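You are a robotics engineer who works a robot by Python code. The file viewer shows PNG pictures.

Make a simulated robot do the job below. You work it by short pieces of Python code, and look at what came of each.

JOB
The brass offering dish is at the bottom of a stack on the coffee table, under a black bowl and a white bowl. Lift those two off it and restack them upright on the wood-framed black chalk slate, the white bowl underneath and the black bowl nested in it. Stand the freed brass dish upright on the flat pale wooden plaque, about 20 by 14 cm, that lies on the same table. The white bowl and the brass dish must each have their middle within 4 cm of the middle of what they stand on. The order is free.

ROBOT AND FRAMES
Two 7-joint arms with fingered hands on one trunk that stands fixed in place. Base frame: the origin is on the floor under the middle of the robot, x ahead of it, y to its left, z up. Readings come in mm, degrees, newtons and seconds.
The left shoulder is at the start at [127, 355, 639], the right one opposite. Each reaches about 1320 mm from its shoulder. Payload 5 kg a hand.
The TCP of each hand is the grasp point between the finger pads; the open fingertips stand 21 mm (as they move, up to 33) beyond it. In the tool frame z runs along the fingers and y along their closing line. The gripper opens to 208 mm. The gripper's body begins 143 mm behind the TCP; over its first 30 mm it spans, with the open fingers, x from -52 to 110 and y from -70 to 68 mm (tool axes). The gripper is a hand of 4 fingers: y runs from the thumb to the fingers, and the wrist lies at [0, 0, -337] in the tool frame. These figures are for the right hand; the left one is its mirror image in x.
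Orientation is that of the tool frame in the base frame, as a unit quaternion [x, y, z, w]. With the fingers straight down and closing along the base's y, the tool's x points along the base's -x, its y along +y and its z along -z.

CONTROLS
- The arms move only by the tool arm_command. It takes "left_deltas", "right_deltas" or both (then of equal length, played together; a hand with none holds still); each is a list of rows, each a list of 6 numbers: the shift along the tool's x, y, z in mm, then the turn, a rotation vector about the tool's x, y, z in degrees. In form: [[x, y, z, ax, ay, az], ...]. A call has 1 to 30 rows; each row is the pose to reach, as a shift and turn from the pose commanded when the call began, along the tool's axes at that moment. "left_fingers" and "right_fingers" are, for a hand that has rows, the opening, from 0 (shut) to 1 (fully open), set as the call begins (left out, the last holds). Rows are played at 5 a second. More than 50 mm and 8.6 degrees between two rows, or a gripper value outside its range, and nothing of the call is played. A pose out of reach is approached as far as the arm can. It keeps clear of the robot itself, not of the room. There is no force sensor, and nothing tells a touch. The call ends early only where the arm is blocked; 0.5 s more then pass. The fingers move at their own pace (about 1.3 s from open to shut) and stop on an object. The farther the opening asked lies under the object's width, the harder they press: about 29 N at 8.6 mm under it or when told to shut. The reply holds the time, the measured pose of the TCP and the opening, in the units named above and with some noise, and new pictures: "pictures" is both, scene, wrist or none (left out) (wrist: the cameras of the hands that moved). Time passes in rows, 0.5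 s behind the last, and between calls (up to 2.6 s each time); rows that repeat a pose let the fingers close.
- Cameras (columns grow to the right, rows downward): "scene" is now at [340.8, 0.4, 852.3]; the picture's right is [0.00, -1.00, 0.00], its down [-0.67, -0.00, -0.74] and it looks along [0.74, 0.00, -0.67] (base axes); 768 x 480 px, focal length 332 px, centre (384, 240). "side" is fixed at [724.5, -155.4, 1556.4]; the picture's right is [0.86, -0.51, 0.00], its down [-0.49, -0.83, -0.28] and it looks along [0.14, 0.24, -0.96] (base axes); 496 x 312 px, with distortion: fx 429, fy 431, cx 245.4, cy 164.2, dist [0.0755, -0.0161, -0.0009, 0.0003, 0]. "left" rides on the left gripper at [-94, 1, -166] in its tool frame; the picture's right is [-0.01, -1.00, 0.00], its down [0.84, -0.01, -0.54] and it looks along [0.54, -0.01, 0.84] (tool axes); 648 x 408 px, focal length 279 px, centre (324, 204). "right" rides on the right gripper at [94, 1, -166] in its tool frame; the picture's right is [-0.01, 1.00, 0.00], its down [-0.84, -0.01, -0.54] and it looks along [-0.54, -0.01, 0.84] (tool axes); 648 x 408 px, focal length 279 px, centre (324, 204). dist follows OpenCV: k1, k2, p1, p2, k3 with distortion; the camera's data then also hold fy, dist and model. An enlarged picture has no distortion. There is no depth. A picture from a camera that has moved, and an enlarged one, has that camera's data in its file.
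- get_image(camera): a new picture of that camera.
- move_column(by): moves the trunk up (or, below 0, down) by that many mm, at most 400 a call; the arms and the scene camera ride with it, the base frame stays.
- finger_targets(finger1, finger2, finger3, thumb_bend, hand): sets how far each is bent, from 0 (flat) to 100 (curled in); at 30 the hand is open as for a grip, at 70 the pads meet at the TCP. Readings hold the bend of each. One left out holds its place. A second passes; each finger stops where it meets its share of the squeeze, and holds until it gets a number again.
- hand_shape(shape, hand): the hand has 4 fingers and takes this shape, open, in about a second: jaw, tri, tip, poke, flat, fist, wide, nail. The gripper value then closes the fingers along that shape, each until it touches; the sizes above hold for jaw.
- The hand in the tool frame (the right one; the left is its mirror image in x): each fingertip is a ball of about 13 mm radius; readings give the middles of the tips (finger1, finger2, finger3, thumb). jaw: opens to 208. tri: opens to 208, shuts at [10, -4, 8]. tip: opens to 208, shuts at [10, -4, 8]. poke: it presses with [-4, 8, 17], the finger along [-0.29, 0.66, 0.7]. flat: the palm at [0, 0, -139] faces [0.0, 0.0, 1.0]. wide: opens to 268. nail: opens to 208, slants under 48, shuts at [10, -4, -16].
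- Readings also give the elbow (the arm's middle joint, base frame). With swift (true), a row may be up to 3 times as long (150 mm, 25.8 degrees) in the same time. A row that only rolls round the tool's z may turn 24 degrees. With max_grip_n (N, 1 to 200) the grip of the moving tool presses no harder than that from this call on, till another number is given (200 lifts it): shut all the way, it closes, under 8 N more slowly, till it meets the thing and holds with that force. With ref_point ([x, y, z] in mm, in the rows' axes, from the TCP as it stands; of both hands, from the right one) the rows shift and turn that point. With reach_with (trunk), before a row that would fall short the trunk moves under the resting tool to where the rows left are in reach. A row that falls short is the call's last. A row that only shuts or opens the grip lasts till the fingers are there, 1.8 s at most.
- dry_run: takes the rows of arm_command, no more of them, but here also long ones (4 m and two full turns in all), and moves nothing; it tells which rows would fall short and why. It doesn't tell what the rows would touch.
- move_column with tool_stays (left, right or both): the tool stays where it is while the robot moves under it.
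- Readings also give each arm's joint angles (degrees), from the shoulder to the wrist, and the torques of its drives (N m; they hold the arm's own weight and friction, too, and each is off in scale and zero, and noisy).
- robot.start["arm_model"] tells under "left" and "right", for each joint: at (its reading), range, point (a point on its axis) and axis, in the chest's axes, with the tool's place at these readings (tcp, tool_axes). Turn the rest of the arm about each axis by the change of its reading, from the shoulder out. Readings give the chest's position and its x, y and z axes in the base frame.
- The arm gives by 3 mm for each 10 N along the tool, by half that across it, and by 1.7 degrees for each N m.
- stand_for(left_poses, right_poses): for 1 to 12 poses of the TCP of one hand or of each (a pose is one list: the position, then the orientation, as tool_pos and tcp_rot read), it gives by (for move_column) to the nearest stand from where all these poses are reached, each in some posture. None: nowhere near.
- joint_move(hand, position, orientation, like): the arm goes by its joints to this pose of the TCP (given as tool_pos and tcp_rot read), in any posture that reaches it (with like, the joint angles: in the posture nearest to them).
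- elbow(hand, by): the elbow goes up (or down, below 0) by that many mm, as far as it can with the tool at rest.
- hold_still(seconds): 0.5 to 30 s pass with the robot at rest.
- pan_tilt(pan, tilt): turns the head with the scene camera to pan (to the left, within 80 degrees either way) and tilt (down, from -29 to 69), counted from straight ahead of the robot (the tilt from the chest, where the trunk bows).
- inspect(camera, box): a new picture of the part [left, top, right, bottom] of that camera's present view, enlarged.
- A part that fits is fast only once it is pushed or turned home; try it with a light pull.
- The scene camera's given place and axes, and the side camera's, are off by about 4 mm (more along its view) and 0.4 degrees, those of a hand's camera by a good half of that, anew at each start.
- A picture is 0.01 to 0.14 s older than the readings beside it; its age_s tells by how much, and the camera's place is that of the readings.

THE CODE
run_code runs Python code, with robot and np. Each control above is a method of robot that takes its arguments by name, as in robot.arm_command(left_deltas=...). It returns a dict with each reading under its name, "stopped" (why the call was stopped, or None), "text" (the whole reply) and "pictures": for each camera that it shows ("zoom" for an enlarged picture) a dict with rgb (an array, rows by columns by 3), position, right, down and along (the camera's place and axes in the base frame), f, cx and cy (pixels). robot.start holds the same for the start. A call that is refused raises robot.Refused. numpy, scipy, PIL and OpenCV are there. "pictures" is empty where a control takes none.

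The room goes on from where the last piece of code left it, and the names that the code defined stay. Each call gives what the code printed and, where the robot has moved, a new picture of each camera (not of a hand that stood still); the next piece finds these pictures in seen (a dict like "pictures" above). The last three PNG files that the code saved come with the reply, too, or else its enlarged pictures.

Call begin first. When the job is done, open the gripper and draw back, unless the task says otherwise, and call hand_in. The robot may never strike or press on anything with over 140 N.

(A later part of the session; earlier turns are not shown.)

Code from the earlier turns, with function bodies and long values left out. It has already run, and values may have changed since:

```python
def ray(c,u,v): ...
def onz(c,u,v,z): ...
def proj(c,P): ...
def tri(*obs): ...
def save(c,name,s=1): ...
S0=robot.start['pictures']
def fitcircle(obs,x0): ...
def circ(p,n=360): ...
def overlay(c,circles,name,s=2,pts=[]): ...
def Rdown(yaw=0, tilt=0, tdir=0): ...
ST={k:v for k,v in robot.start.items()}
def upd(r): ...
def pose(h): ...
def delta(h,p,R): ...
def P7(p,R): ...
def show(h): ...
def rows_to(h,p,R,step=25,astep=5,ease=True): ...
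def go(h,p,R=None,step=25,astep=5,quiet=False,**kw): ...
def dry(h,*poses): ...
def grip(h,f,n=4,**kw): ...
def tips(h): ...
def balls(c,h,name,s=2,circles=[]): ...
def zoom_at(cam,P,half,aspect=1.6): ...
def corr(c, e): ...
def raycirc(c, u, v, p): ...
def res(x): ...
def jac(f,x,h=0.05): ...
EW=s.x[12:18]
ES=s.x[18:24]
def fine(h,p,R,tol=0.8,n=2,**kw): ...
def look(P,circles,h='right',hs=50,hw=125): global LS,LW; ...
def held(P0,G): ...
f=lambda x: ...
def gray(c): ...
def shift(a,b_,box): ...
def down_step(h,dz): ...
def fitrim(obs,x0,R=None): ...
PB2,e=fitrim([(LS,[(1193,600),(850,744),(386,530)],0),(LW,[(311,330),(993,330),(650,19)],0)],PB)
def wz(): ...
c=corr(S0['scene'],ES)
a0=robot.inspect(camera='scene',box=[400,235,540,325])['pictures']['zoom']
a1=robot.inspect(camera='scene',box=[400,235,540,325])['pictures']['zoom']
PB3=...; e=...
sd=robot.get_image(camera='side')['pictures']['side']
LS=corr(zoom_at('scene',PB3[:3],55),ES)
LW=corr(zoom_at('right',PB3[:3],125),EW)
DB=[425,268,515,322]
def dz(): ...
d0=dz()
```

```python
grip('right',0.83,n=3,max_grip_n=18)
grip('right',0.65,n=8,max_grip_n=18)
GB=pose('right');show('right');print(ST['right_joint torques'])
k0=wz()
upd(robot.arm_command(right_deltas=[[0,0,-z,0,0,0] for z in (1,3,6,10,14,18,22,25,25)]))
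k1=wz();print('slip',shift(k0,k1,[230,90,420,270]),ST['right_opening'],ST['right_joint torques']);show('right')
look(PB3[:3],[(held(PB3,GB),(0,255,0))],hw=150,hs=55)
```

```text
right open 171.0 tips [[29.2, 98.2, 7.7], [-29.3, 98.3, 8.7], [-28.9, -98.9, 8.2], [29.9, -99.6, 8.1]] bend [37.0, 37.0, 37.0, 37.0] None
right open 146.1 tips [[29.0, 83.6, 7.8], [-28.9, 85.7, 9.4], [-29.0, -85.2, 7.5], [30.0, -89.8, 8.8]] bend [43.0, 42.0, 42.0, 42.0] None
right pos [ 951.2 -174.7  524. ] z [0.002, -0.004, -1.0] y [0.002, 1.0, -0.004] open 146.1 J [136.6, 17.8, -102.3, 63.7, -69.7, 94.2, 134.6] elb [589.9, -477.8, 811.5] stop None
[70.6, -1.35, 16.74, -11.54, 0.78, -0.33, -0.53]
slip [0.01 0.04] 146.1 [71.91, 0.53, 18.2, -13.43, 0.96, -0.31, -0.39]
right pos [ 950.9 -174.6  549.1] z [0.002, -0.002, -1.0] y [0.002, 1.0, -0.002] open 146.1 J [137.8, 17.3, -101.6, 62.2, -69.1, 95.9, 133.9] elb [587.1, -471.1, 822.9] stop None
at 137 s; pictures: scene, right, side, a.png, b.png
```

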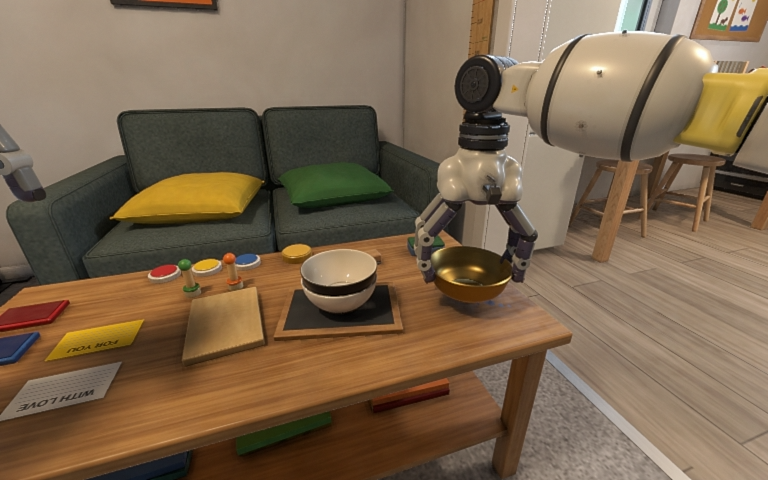

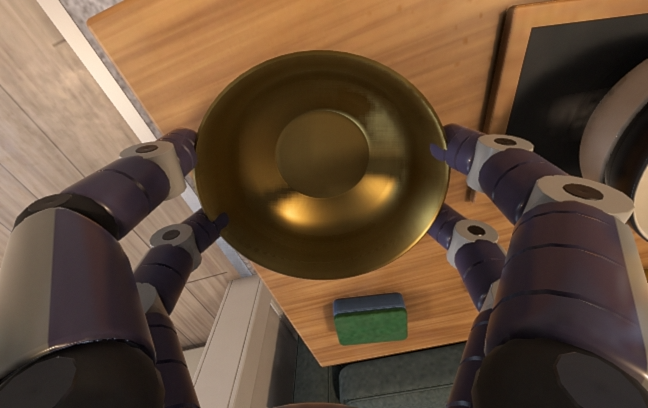

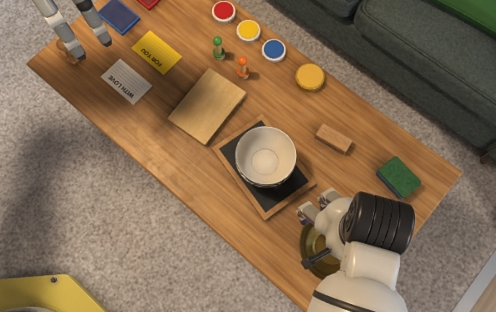

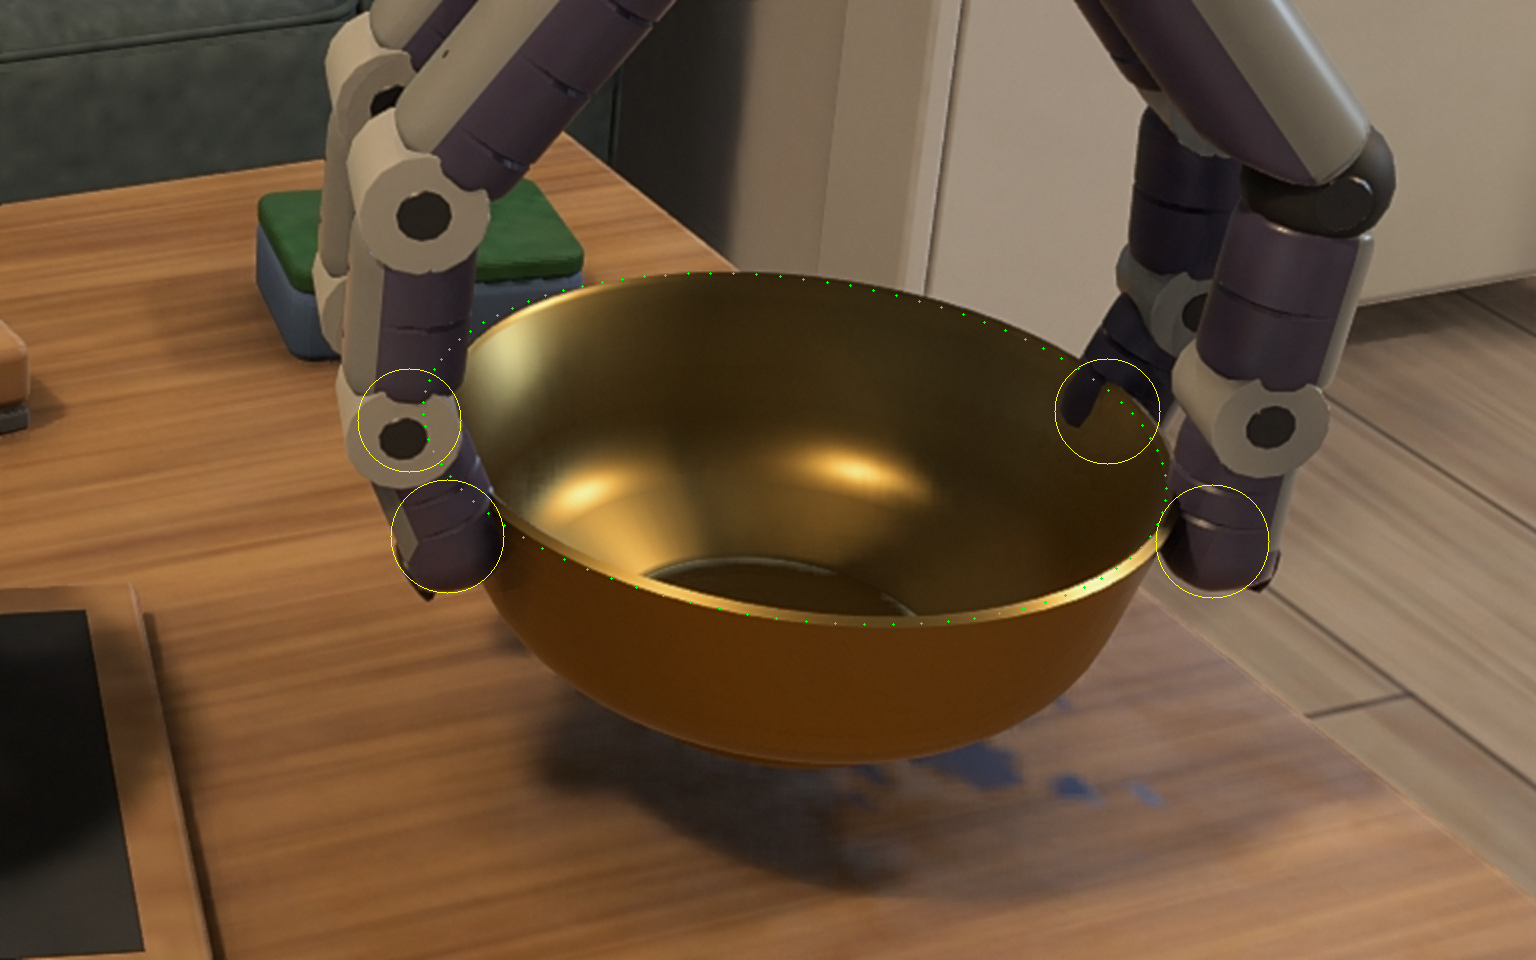

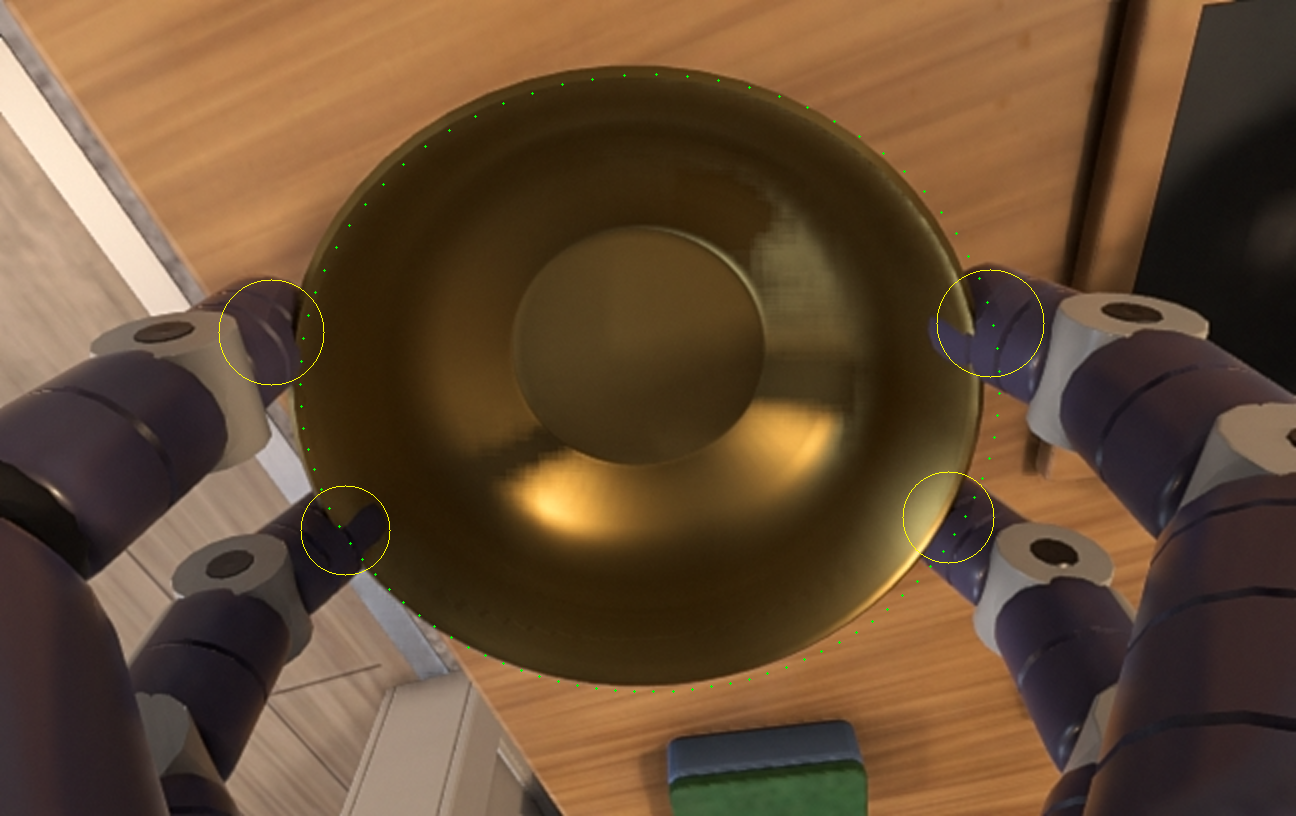

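```python
go('right',[858,-132,549],Rdown(),step=12)
go('right',[858,-132,529],Rdown(),step=6)
k1=wz();print('slip',shift(k0,k1,[230,90,420,270]),ST['right_opening'])
def touchdown(h,P,n=7,dzs=1.5):
    c=robot.get_image(camera='scene')['pictures']['scene'];q=proj(corr(c,ES),P)[0]
    box=[int(q[0]-72),int(q[1]-45),int(q[0]-72)+144,int(q[1]-45)+90]
    prev=robot.inspect(camera='scene',box=box)['pictures']['zoom']
    print(ST[h+'_tool_pos'],ST[h+'_joint torques'][:4])
    for i in range(n):
        down_step(h,dzs)
        z1=robot.inspect(camera='scene',box=box)['pictures']['zoom']
        cz=corr(z1,ES);pts=tips(h);near=pts[np.argsort(pts[:,0])[:2]]
        sh=[]
        for T in near:
            u,v=proj(cz,T+[0,0,22])[0];u=int(np.clip(u,52,716));v=int(np.clip(v,62,418))
            sh.append(shift(prev,z1,[u-50,v-60,u+50,v+60])[1])
        print(ST[h+'_tool_pos'],ST[h+'_joint torques'][:4],np.array(sh),ST[h+'_opening']);prev=z1
        if np.mean(sh)<1.3: return True
    return False
print(touchdown('right',[858,-133,530]))
look([858,-133,520],[(held(PB3,GB),(0,255,0))],hw=150,hs=65)
```

```text
right pos [ 856.9 -132.8  549.2] z [0.0, 0.0, -1.0] y [-0.002, 1.0, 0.0] open 146.1 J [140.1, 21.3, -99.8, 79.3, -67.4, 93.8, 146.7] elb [570.7, -506.2, 840.1] stop None
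right pos [ 856.9 -132.7  528.2] z [-0.002, -0.0, -1.0] y [-0.002, 1.0, 0.0] open 146.1 J [139.0, 21.5, -100.2, 80.2, -68.1, 92.7, 147.1] elb [576.1, -509.8, 831.3] stop None
slip [ 0.13 -0.05] 146.1
[856.9, -132.7, 528.2] [66.27, -2.05, 21.64, -11.39]
[858.8, -131.8, 526.6] [68.81, -2.77, 22.27, -12.37] [3.1  2.81] 146.1
[859.0, -132.5, 525.3] [68.43, -0.06, 22.44, -13.27] [2.78 2.85] 146.1
[859.4, -131.7, 522.5] [67.76, -0.22, 21.81, -10.52] [5.75 5.66] 146.1
[859.4, -131.7, 522.4] [64.36, -2.37, 19.48, -13.04] [0.61 0.83] 146.0
True
at 144 s; pictures: scene, right, side, a.png, b.png
```

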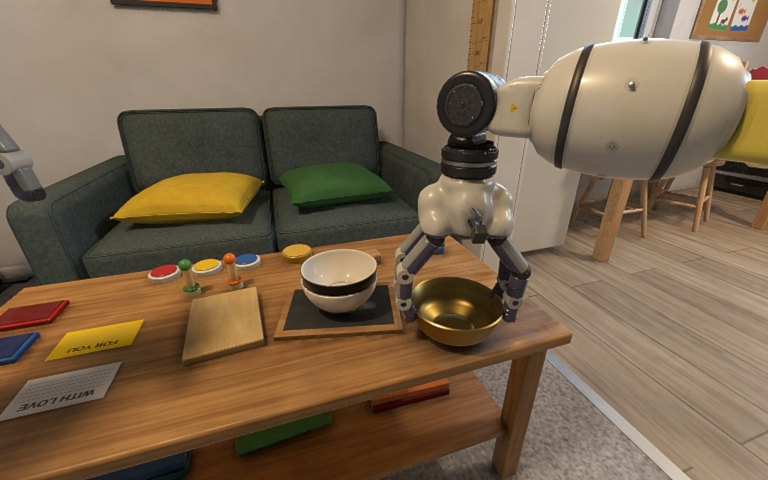

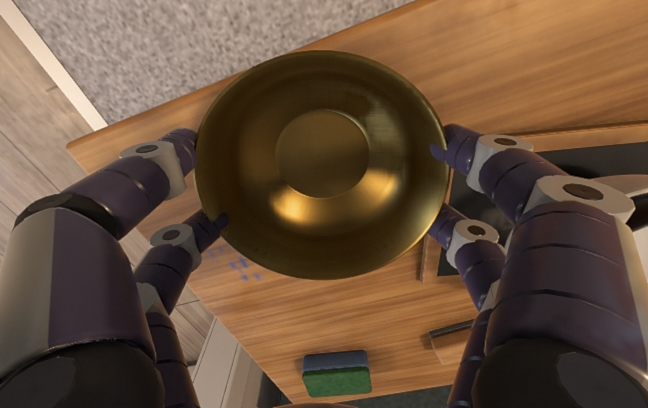

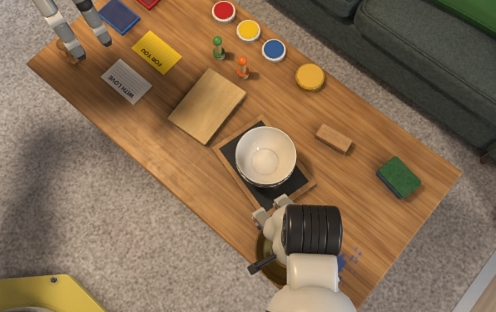

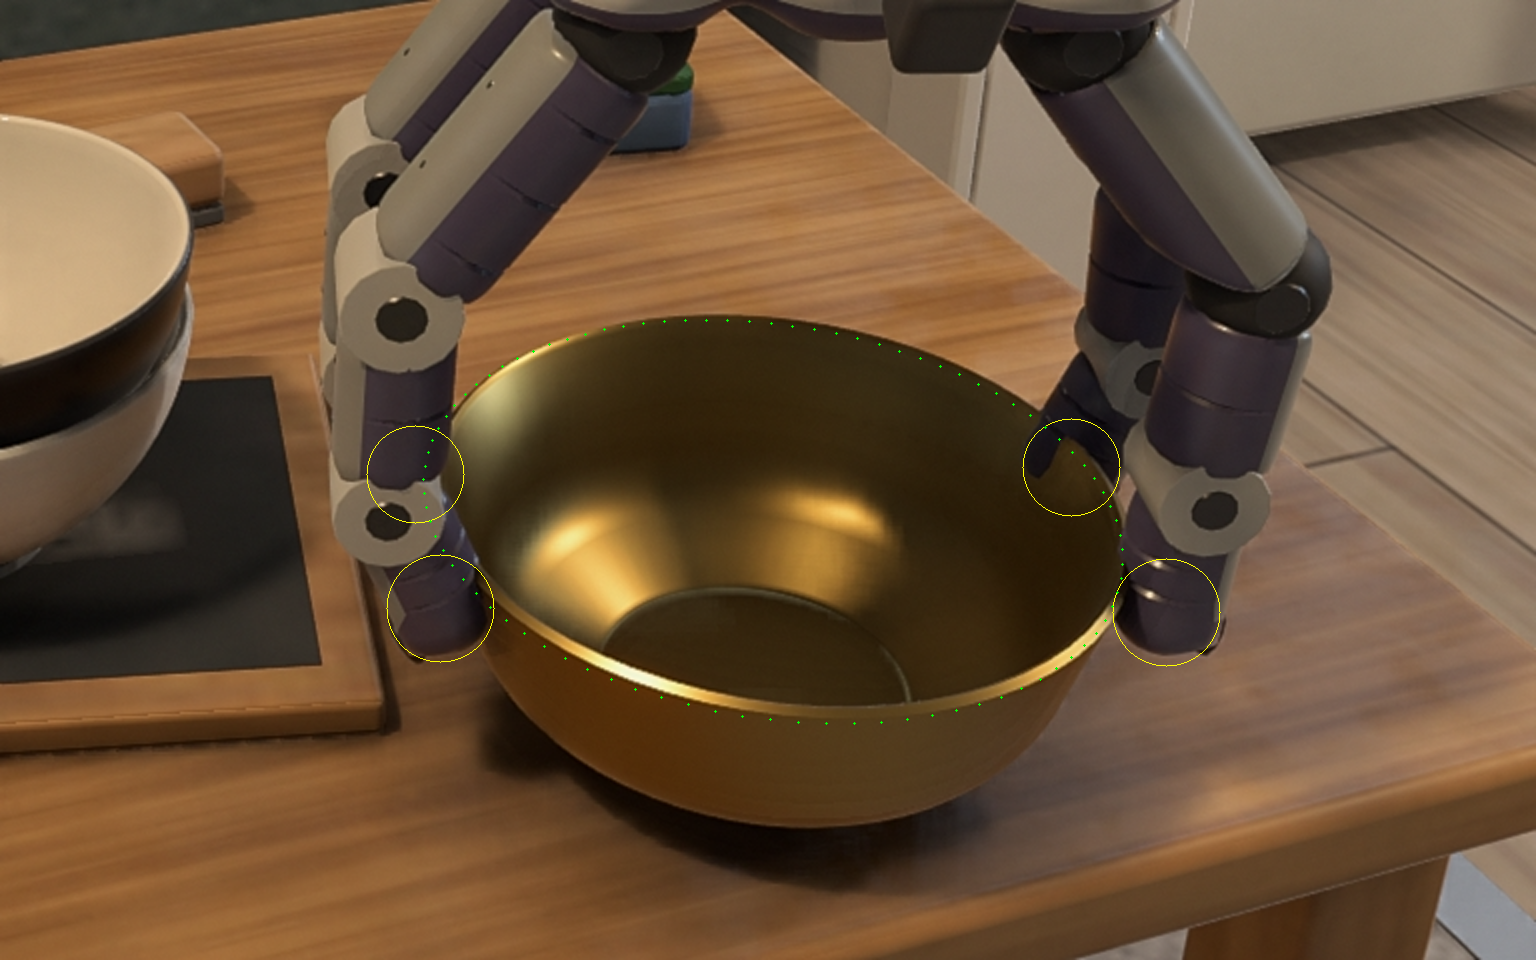

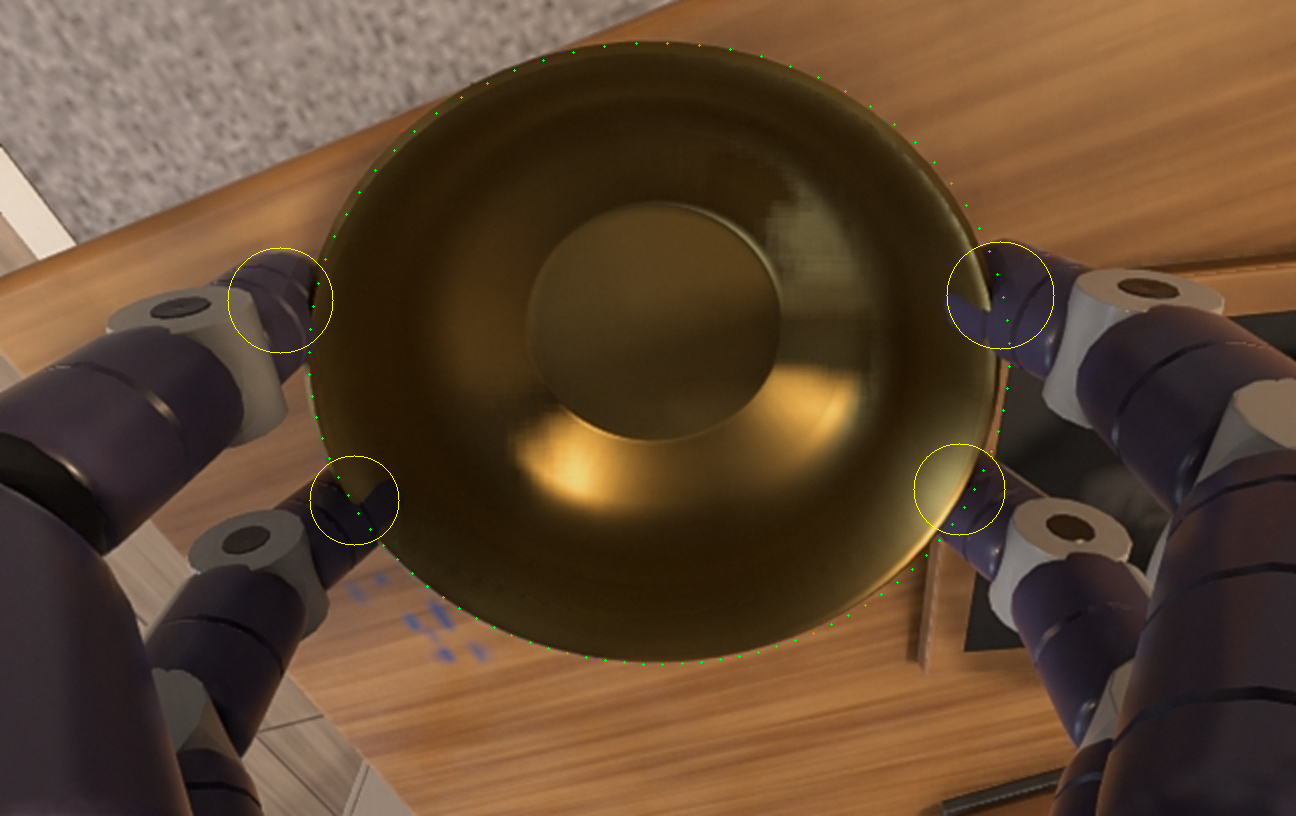

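```python
down_step('right',-1)
grip('right',0.77,n=4)
grip('right',0.9,n=4)
go('right',[858,-134,610],Rdown(),step=12)
PB4=np.r_[859.5,-133,527.7,84.4]
look(PB4[:3],[(PB4,(0,255,0))],hw=125,hs=65)
print(dry('right',([820,-330,690],Rdown()),([780,-480,730],Rdown())))
go('right',[820,-330,690],Rdown(),step=30)
go('right',[780,-480,730],Rdown(),step=30)
print(dry('left',([780,350,720],Rdown()),([790,87,680],Rdown(-15)),([835,-115,620],Rdown(-25)),([859,-133,575],Rdown(-25)),([859,-133,520],Rdown(-25))))
print(dry('left',([780,350,720],Rdown()),([790,87,680],Rdown()),([835,-115,620],Rdown()),([859,-133,575],Rdown()),([859,-133,520],Rdown())))
```

```text
right open 160.7 tips [[28.1, 93.0, 9.4], [-28.8, 92.0, 8.7], [-28.2, -92.4, 8.4], [30.3, -93.7, 8.9]] bend [39.0, 39.0, 39.0, 39.0] None
right open 184.1 tips [[28.8, 106.0, 7.7], [-30.1, 106.8, 8.6], [-29.3, -106.0, 8.5], [29.2, -106.3, 8.3]] bend [34.0, 34.0, 34.0, 35.0] None
right pos [ 859.2 -134.3  609.5] z [-0.002, 0.002, -1.0] y [-0.002, 1.0, 0.002] open 184.1 J [142.8, 19.9, -98.4, 74.8, -65.2, 98.0, 144.7] elb [562.8, -493.2, 864.9] stop None
every row is in reach
right pos [ 816.8 -328.6  690.9] z [0.006, 0.008, -1.0] y [0.006, 1.0, 0.008] open 184.1 J [147.6, 36.9, -96.6, 81.5, -65.5, 106.5, 137.2] elb [488.4, -632.9, 875.9] stop None
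right pos [ 782.8 -478.8  731.1] z [0.0, -0.006, -1.0] y [-0.006, 1.0, -0.006] open 184.1 J [153.1, 47.5, -98.0, 81.6, -67.1, 113.5, 126.7] elb [422.2, -708.0, 866.0] stop None
every row is in reach
every row is in reach
at 156 s; pictures: scene, right, side, a.png, b.png
```

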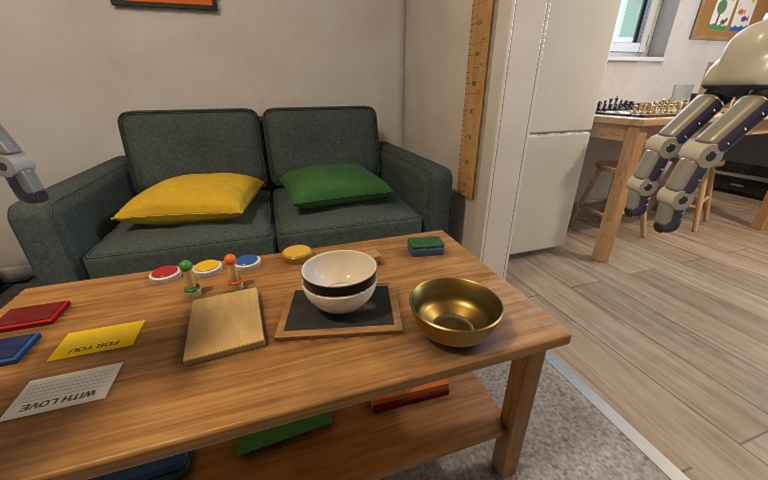

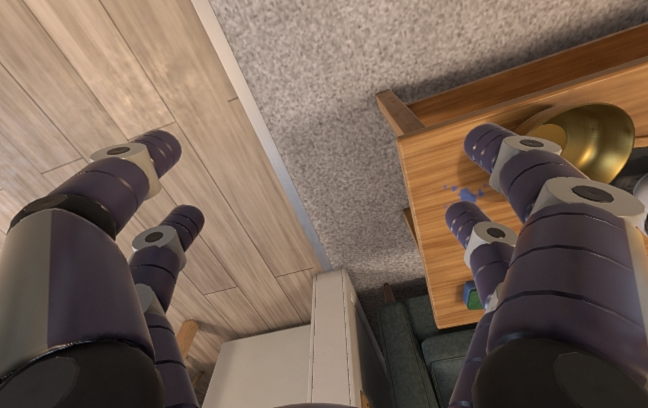

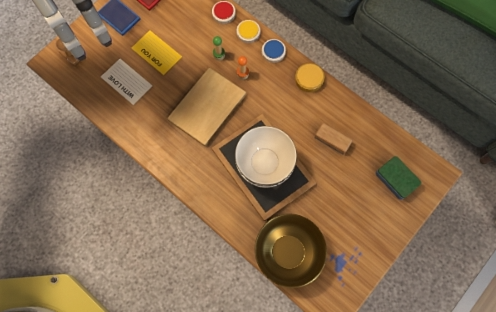

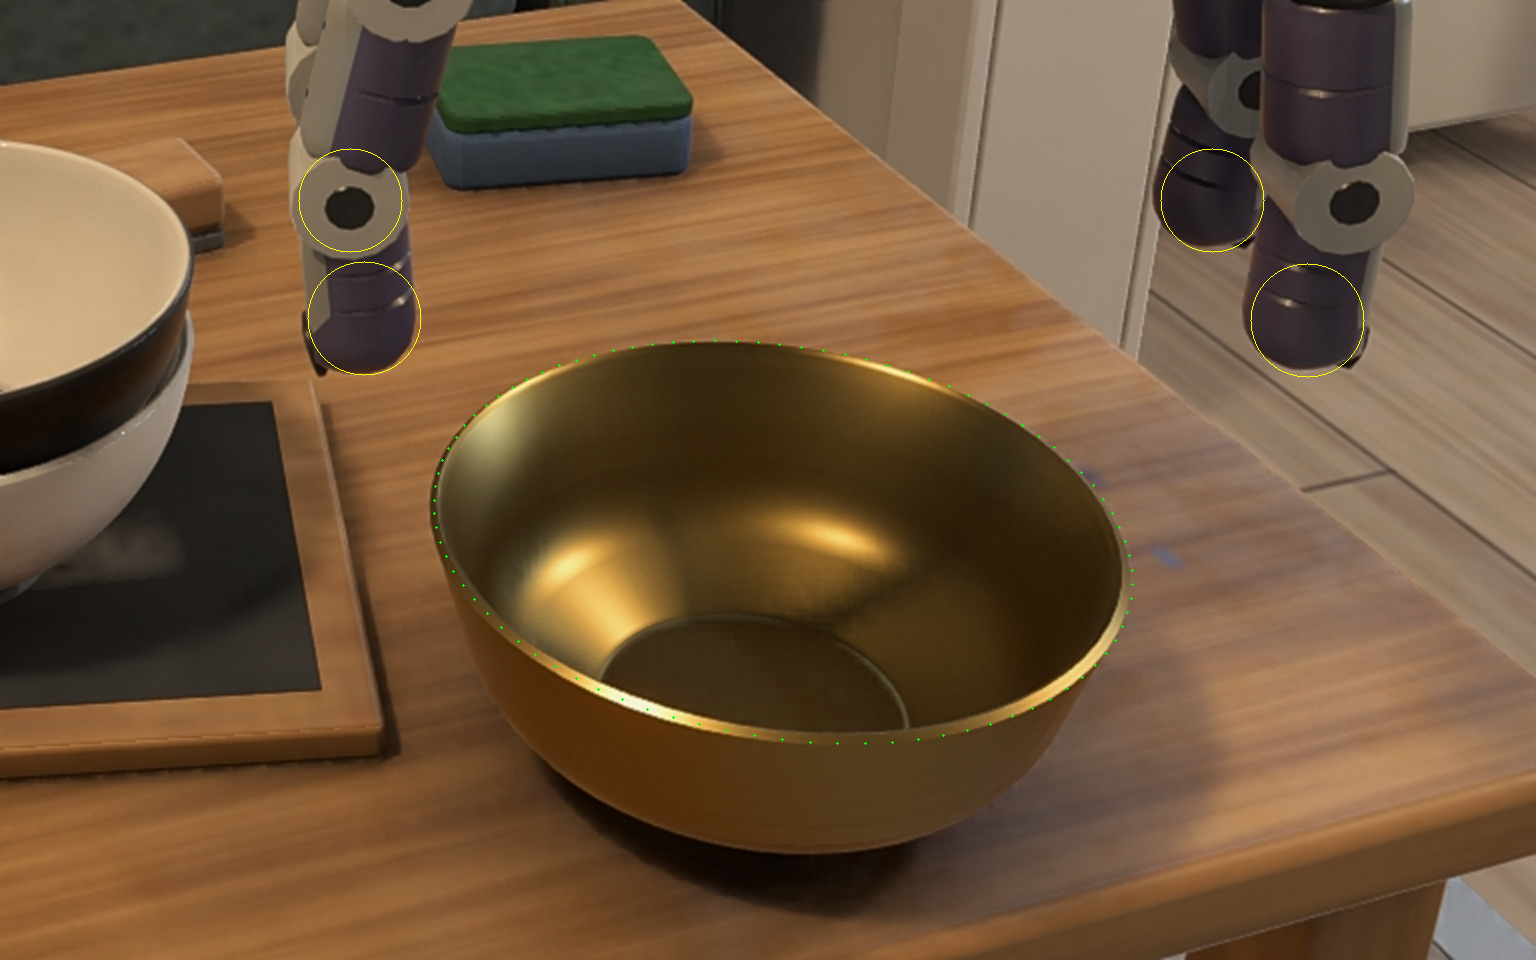

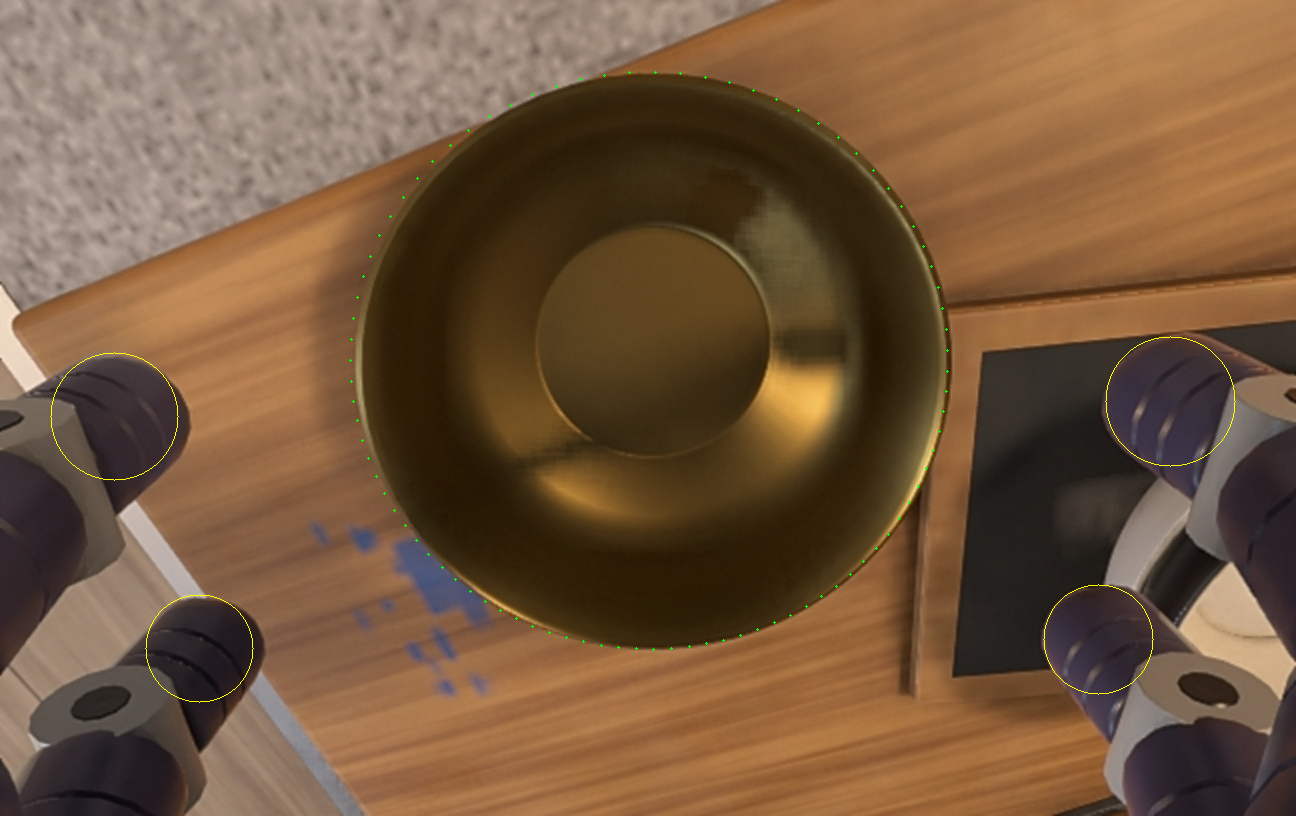

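```python
print(dry('left',([900,310,680],Rdown()),([800,87,680],Rdown(10)),([840,-120,610],Rdown(15)),([859,-132,575],Rdown(15)),([859,-132,520],Rdown(15))))
go('left',[900,312,680],Rdown(),step=30,left_fingers=0.92)
upd(robot.hold_still(seconds=0.5))
PLW=zoom_at('left',[878,310,475],100);save(PLW,'a.png',2)
PLS=corr(zoom_at('scene',[878,310,475],50),ES);save(PLS,'b.png',2)
go('left',[800,87,680],Rdown(10),step=30)
go('left',[840,-120,610],Rdown(15),step=25)
go('left',[859,-132,572],Rdown(15),step=12)
upd(robot.hold_still(seconds=0.5))
LW=zoom_at('left',PB4[:3],140);balls(LW,'left','c.png',circles=[(PB4,(0,255,0))])
```

```text
every row is in reach
left pos [898.7 313.5 681.3] z [-0.002, 0.0, -1.0] y [0.002, 1.0, -0.0] open 190.5 J [150.6, 27.3, -109.9, 66.2, -60.1, 100.9, -53.9] elb [509.1, 557.3, 911.9] stop None
left pos [800.4  90.1 678.9] z [0.003, 0.008, -1.0] y [-0.173, 0.985, 0.008] open 190.5 J [154.8, 15.8, -107.2, 76.5, -52.6, 95.2, -23.7] elb [516.0, 459.0, 953.8] stop None
left pos [ 840.2 -121.5  610.3] z [-0.002, -0.002, -1.0] y [-0.266, 0.964, -0.002] open 190.5 J [146.8, -7.7, -107.8, 52.3, -52.0, 93.4, -18.5] elb [554.4, 252.5, 897.2] stop None
left pos [ 859.1 -133.3  570.4] z [0.002, -0.002, -1.0] y [-0.256, 0.967, -0.002] open 190.5 J [143.4, -9.7, -109.4, 49.7, -53.1, 91.4, -20.3] elb [561.8, 237.6, 872.8] stop None
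at 168 s; pictures: scene, left, side, a.png, b.png, c.png
```

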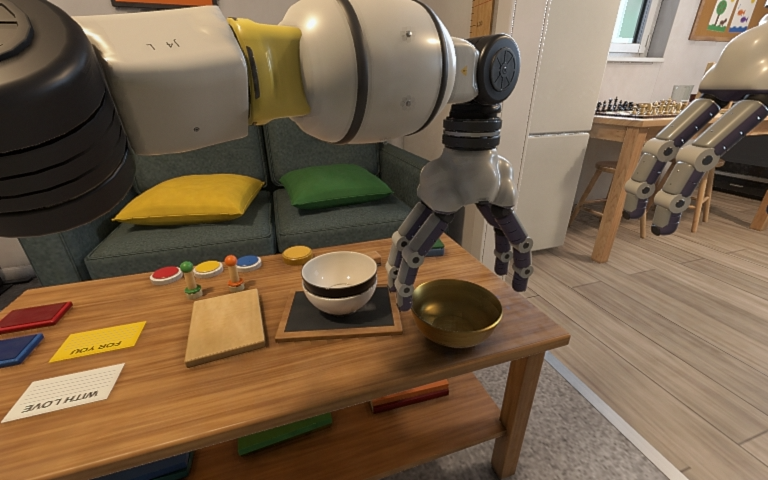

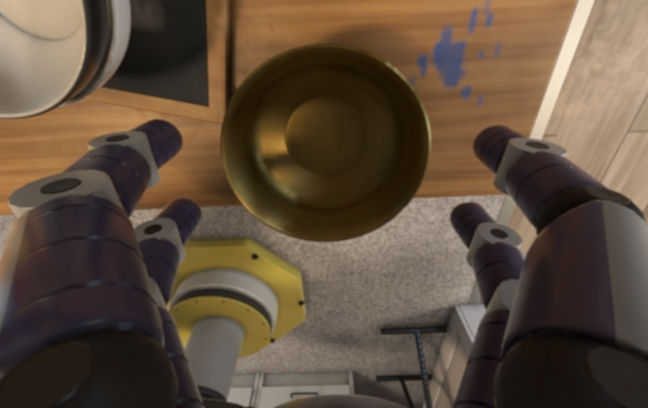

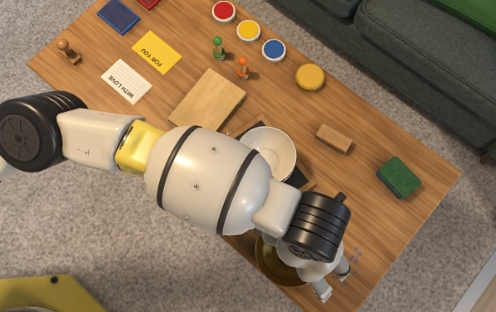

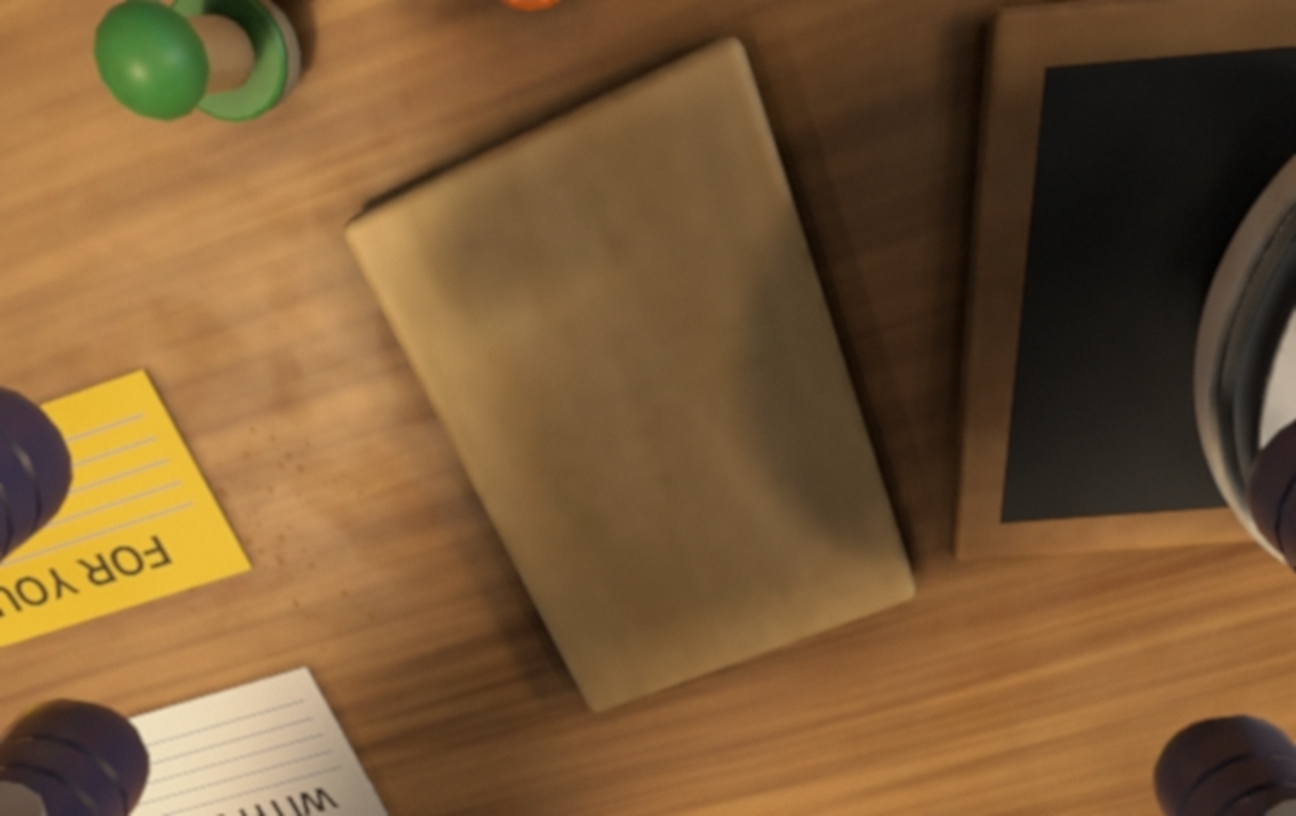

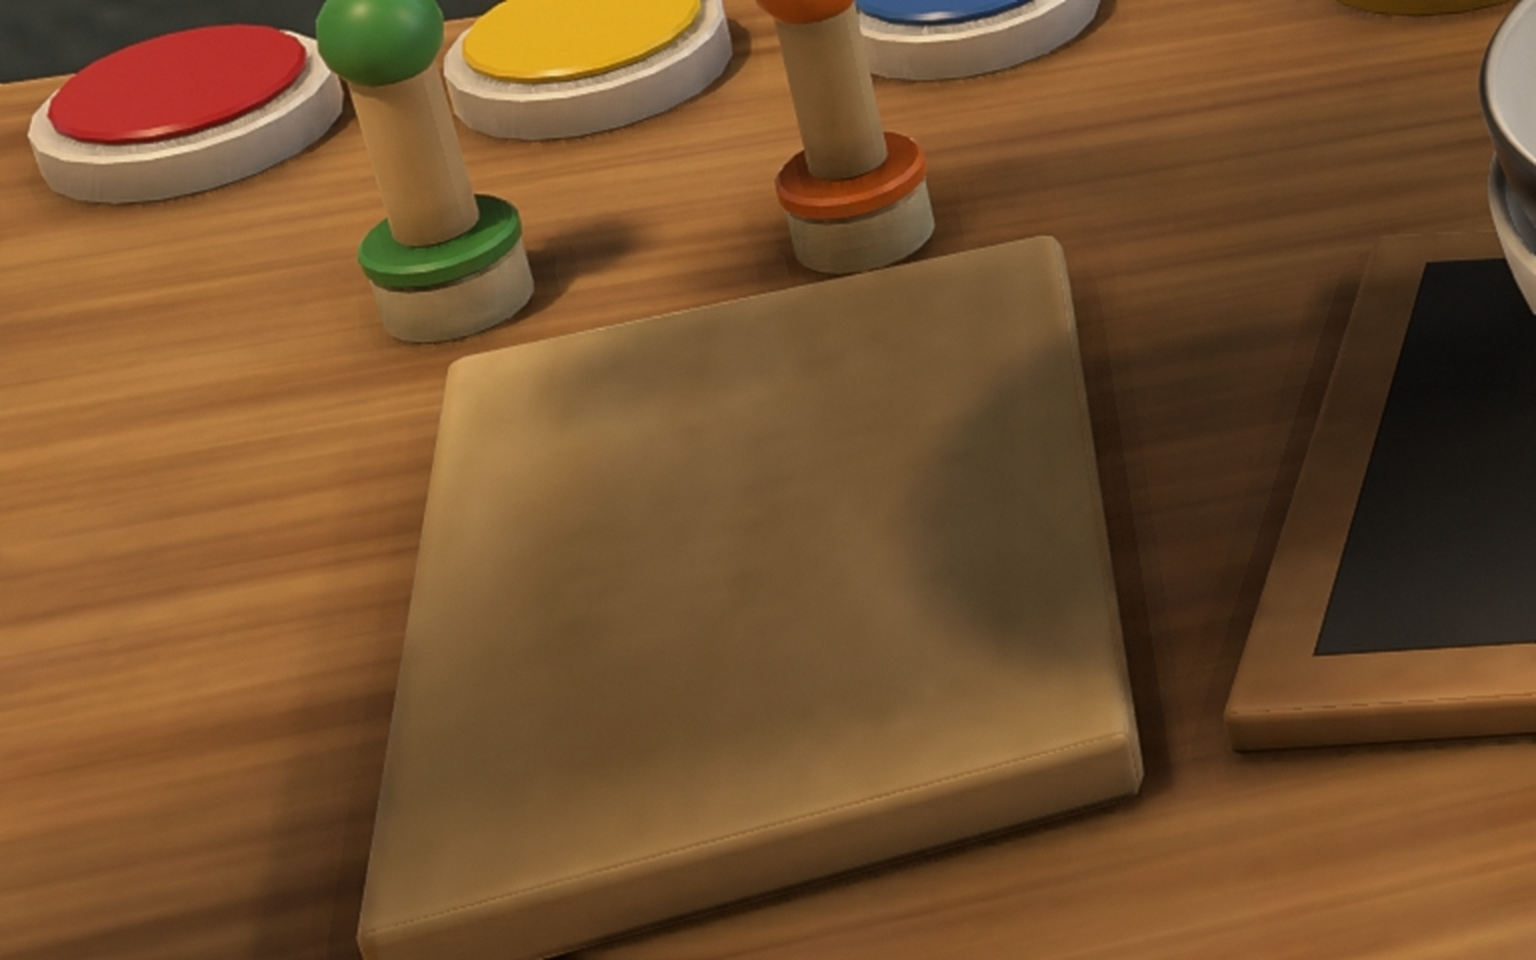

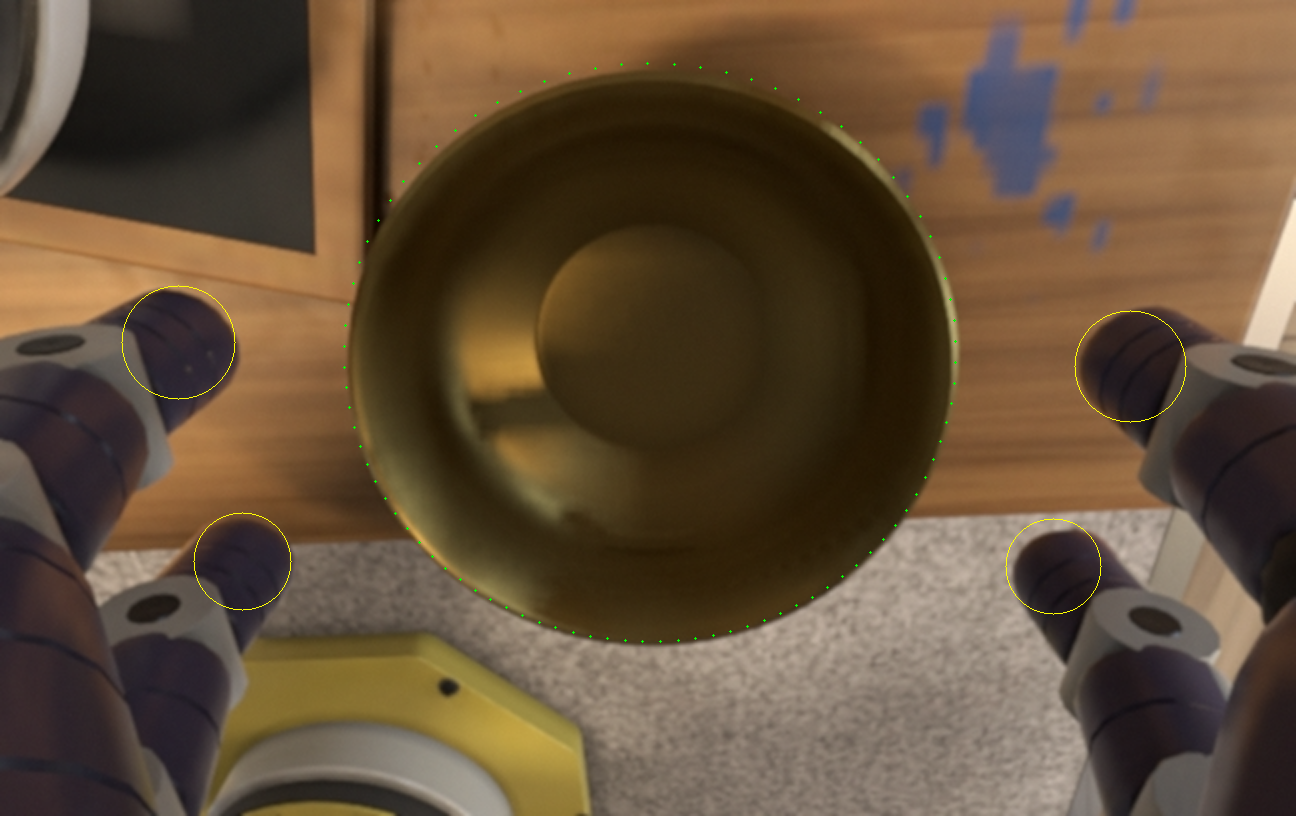

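```python
Ps=[]
for a,b_ in [((449,360),(344,230)),((1058,234),(738,35)),((1131,735),(915,594)),((360,935),(594,713))]:
    P,e=tri((PLS,a[0]/2,a[1]/2),(PLW,b_[0]/2,b_[1]/2));print(P,e);Ps.append(P)
PLQ=np.mean(Ps,0);print('plaque',PLQ)
print('slate corner',tri((PLS,1314/2,656/2),(PLW,1002/2,522/2)))
go('left',[859.3,-132.7,545],Rdown(15),step=7)
go('left',[859.3,-132.7,524],Rdown(15),step=7)
upd(robot.hold_still(seconds=0.5));print(tips('left'))
look(PB4[:3],[(PB4,(0,255,0))],h='left',hw=150,hs=65)
```

```text
[934.25 402.9  477.91] [1.5, 1.5]
[986.14 286.26 476.57] [1.0, 1.0]
[813.67 212.43 478.3 ] [0.8, 0.8]
[762.99 328.73 479.67] [1.6, 1.6]
plaque [874.26 307.58 478.12]
slate corner (array([840.06, 185.34, 474.8 ]), [0.1, 0.1])
left pos [ 859.3 -131.8  546.7] z [0.002, -0.002, -1.0] y [-0.256, 0.967, -0.002] open 190.5 J [142.3, -8.9, -109.8, 52.1, -54.0, 89.4, -19.2] elb [572.9, 244.2, 867.9] stop None
left pos [ 859.  -131.2  522.7] z [0.002, -0.002, -1.0] y [-0.256, 0.967, -0.002] open 190.5 J [141.2, -8.4, -110.2, 54.0, -54.8, 87.6, -18.3] elb [573.7, 246.1, 857.5] stop None
[[ 860.02  -19.34  512.71]
 [ 802.9   -34.55  514.21]
 [ 859.33 -243.16  513.59]
 [ 914.18 -229.57  514.99]]
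at 171 s; pictures: scene, left, side, a.png, b.png
```

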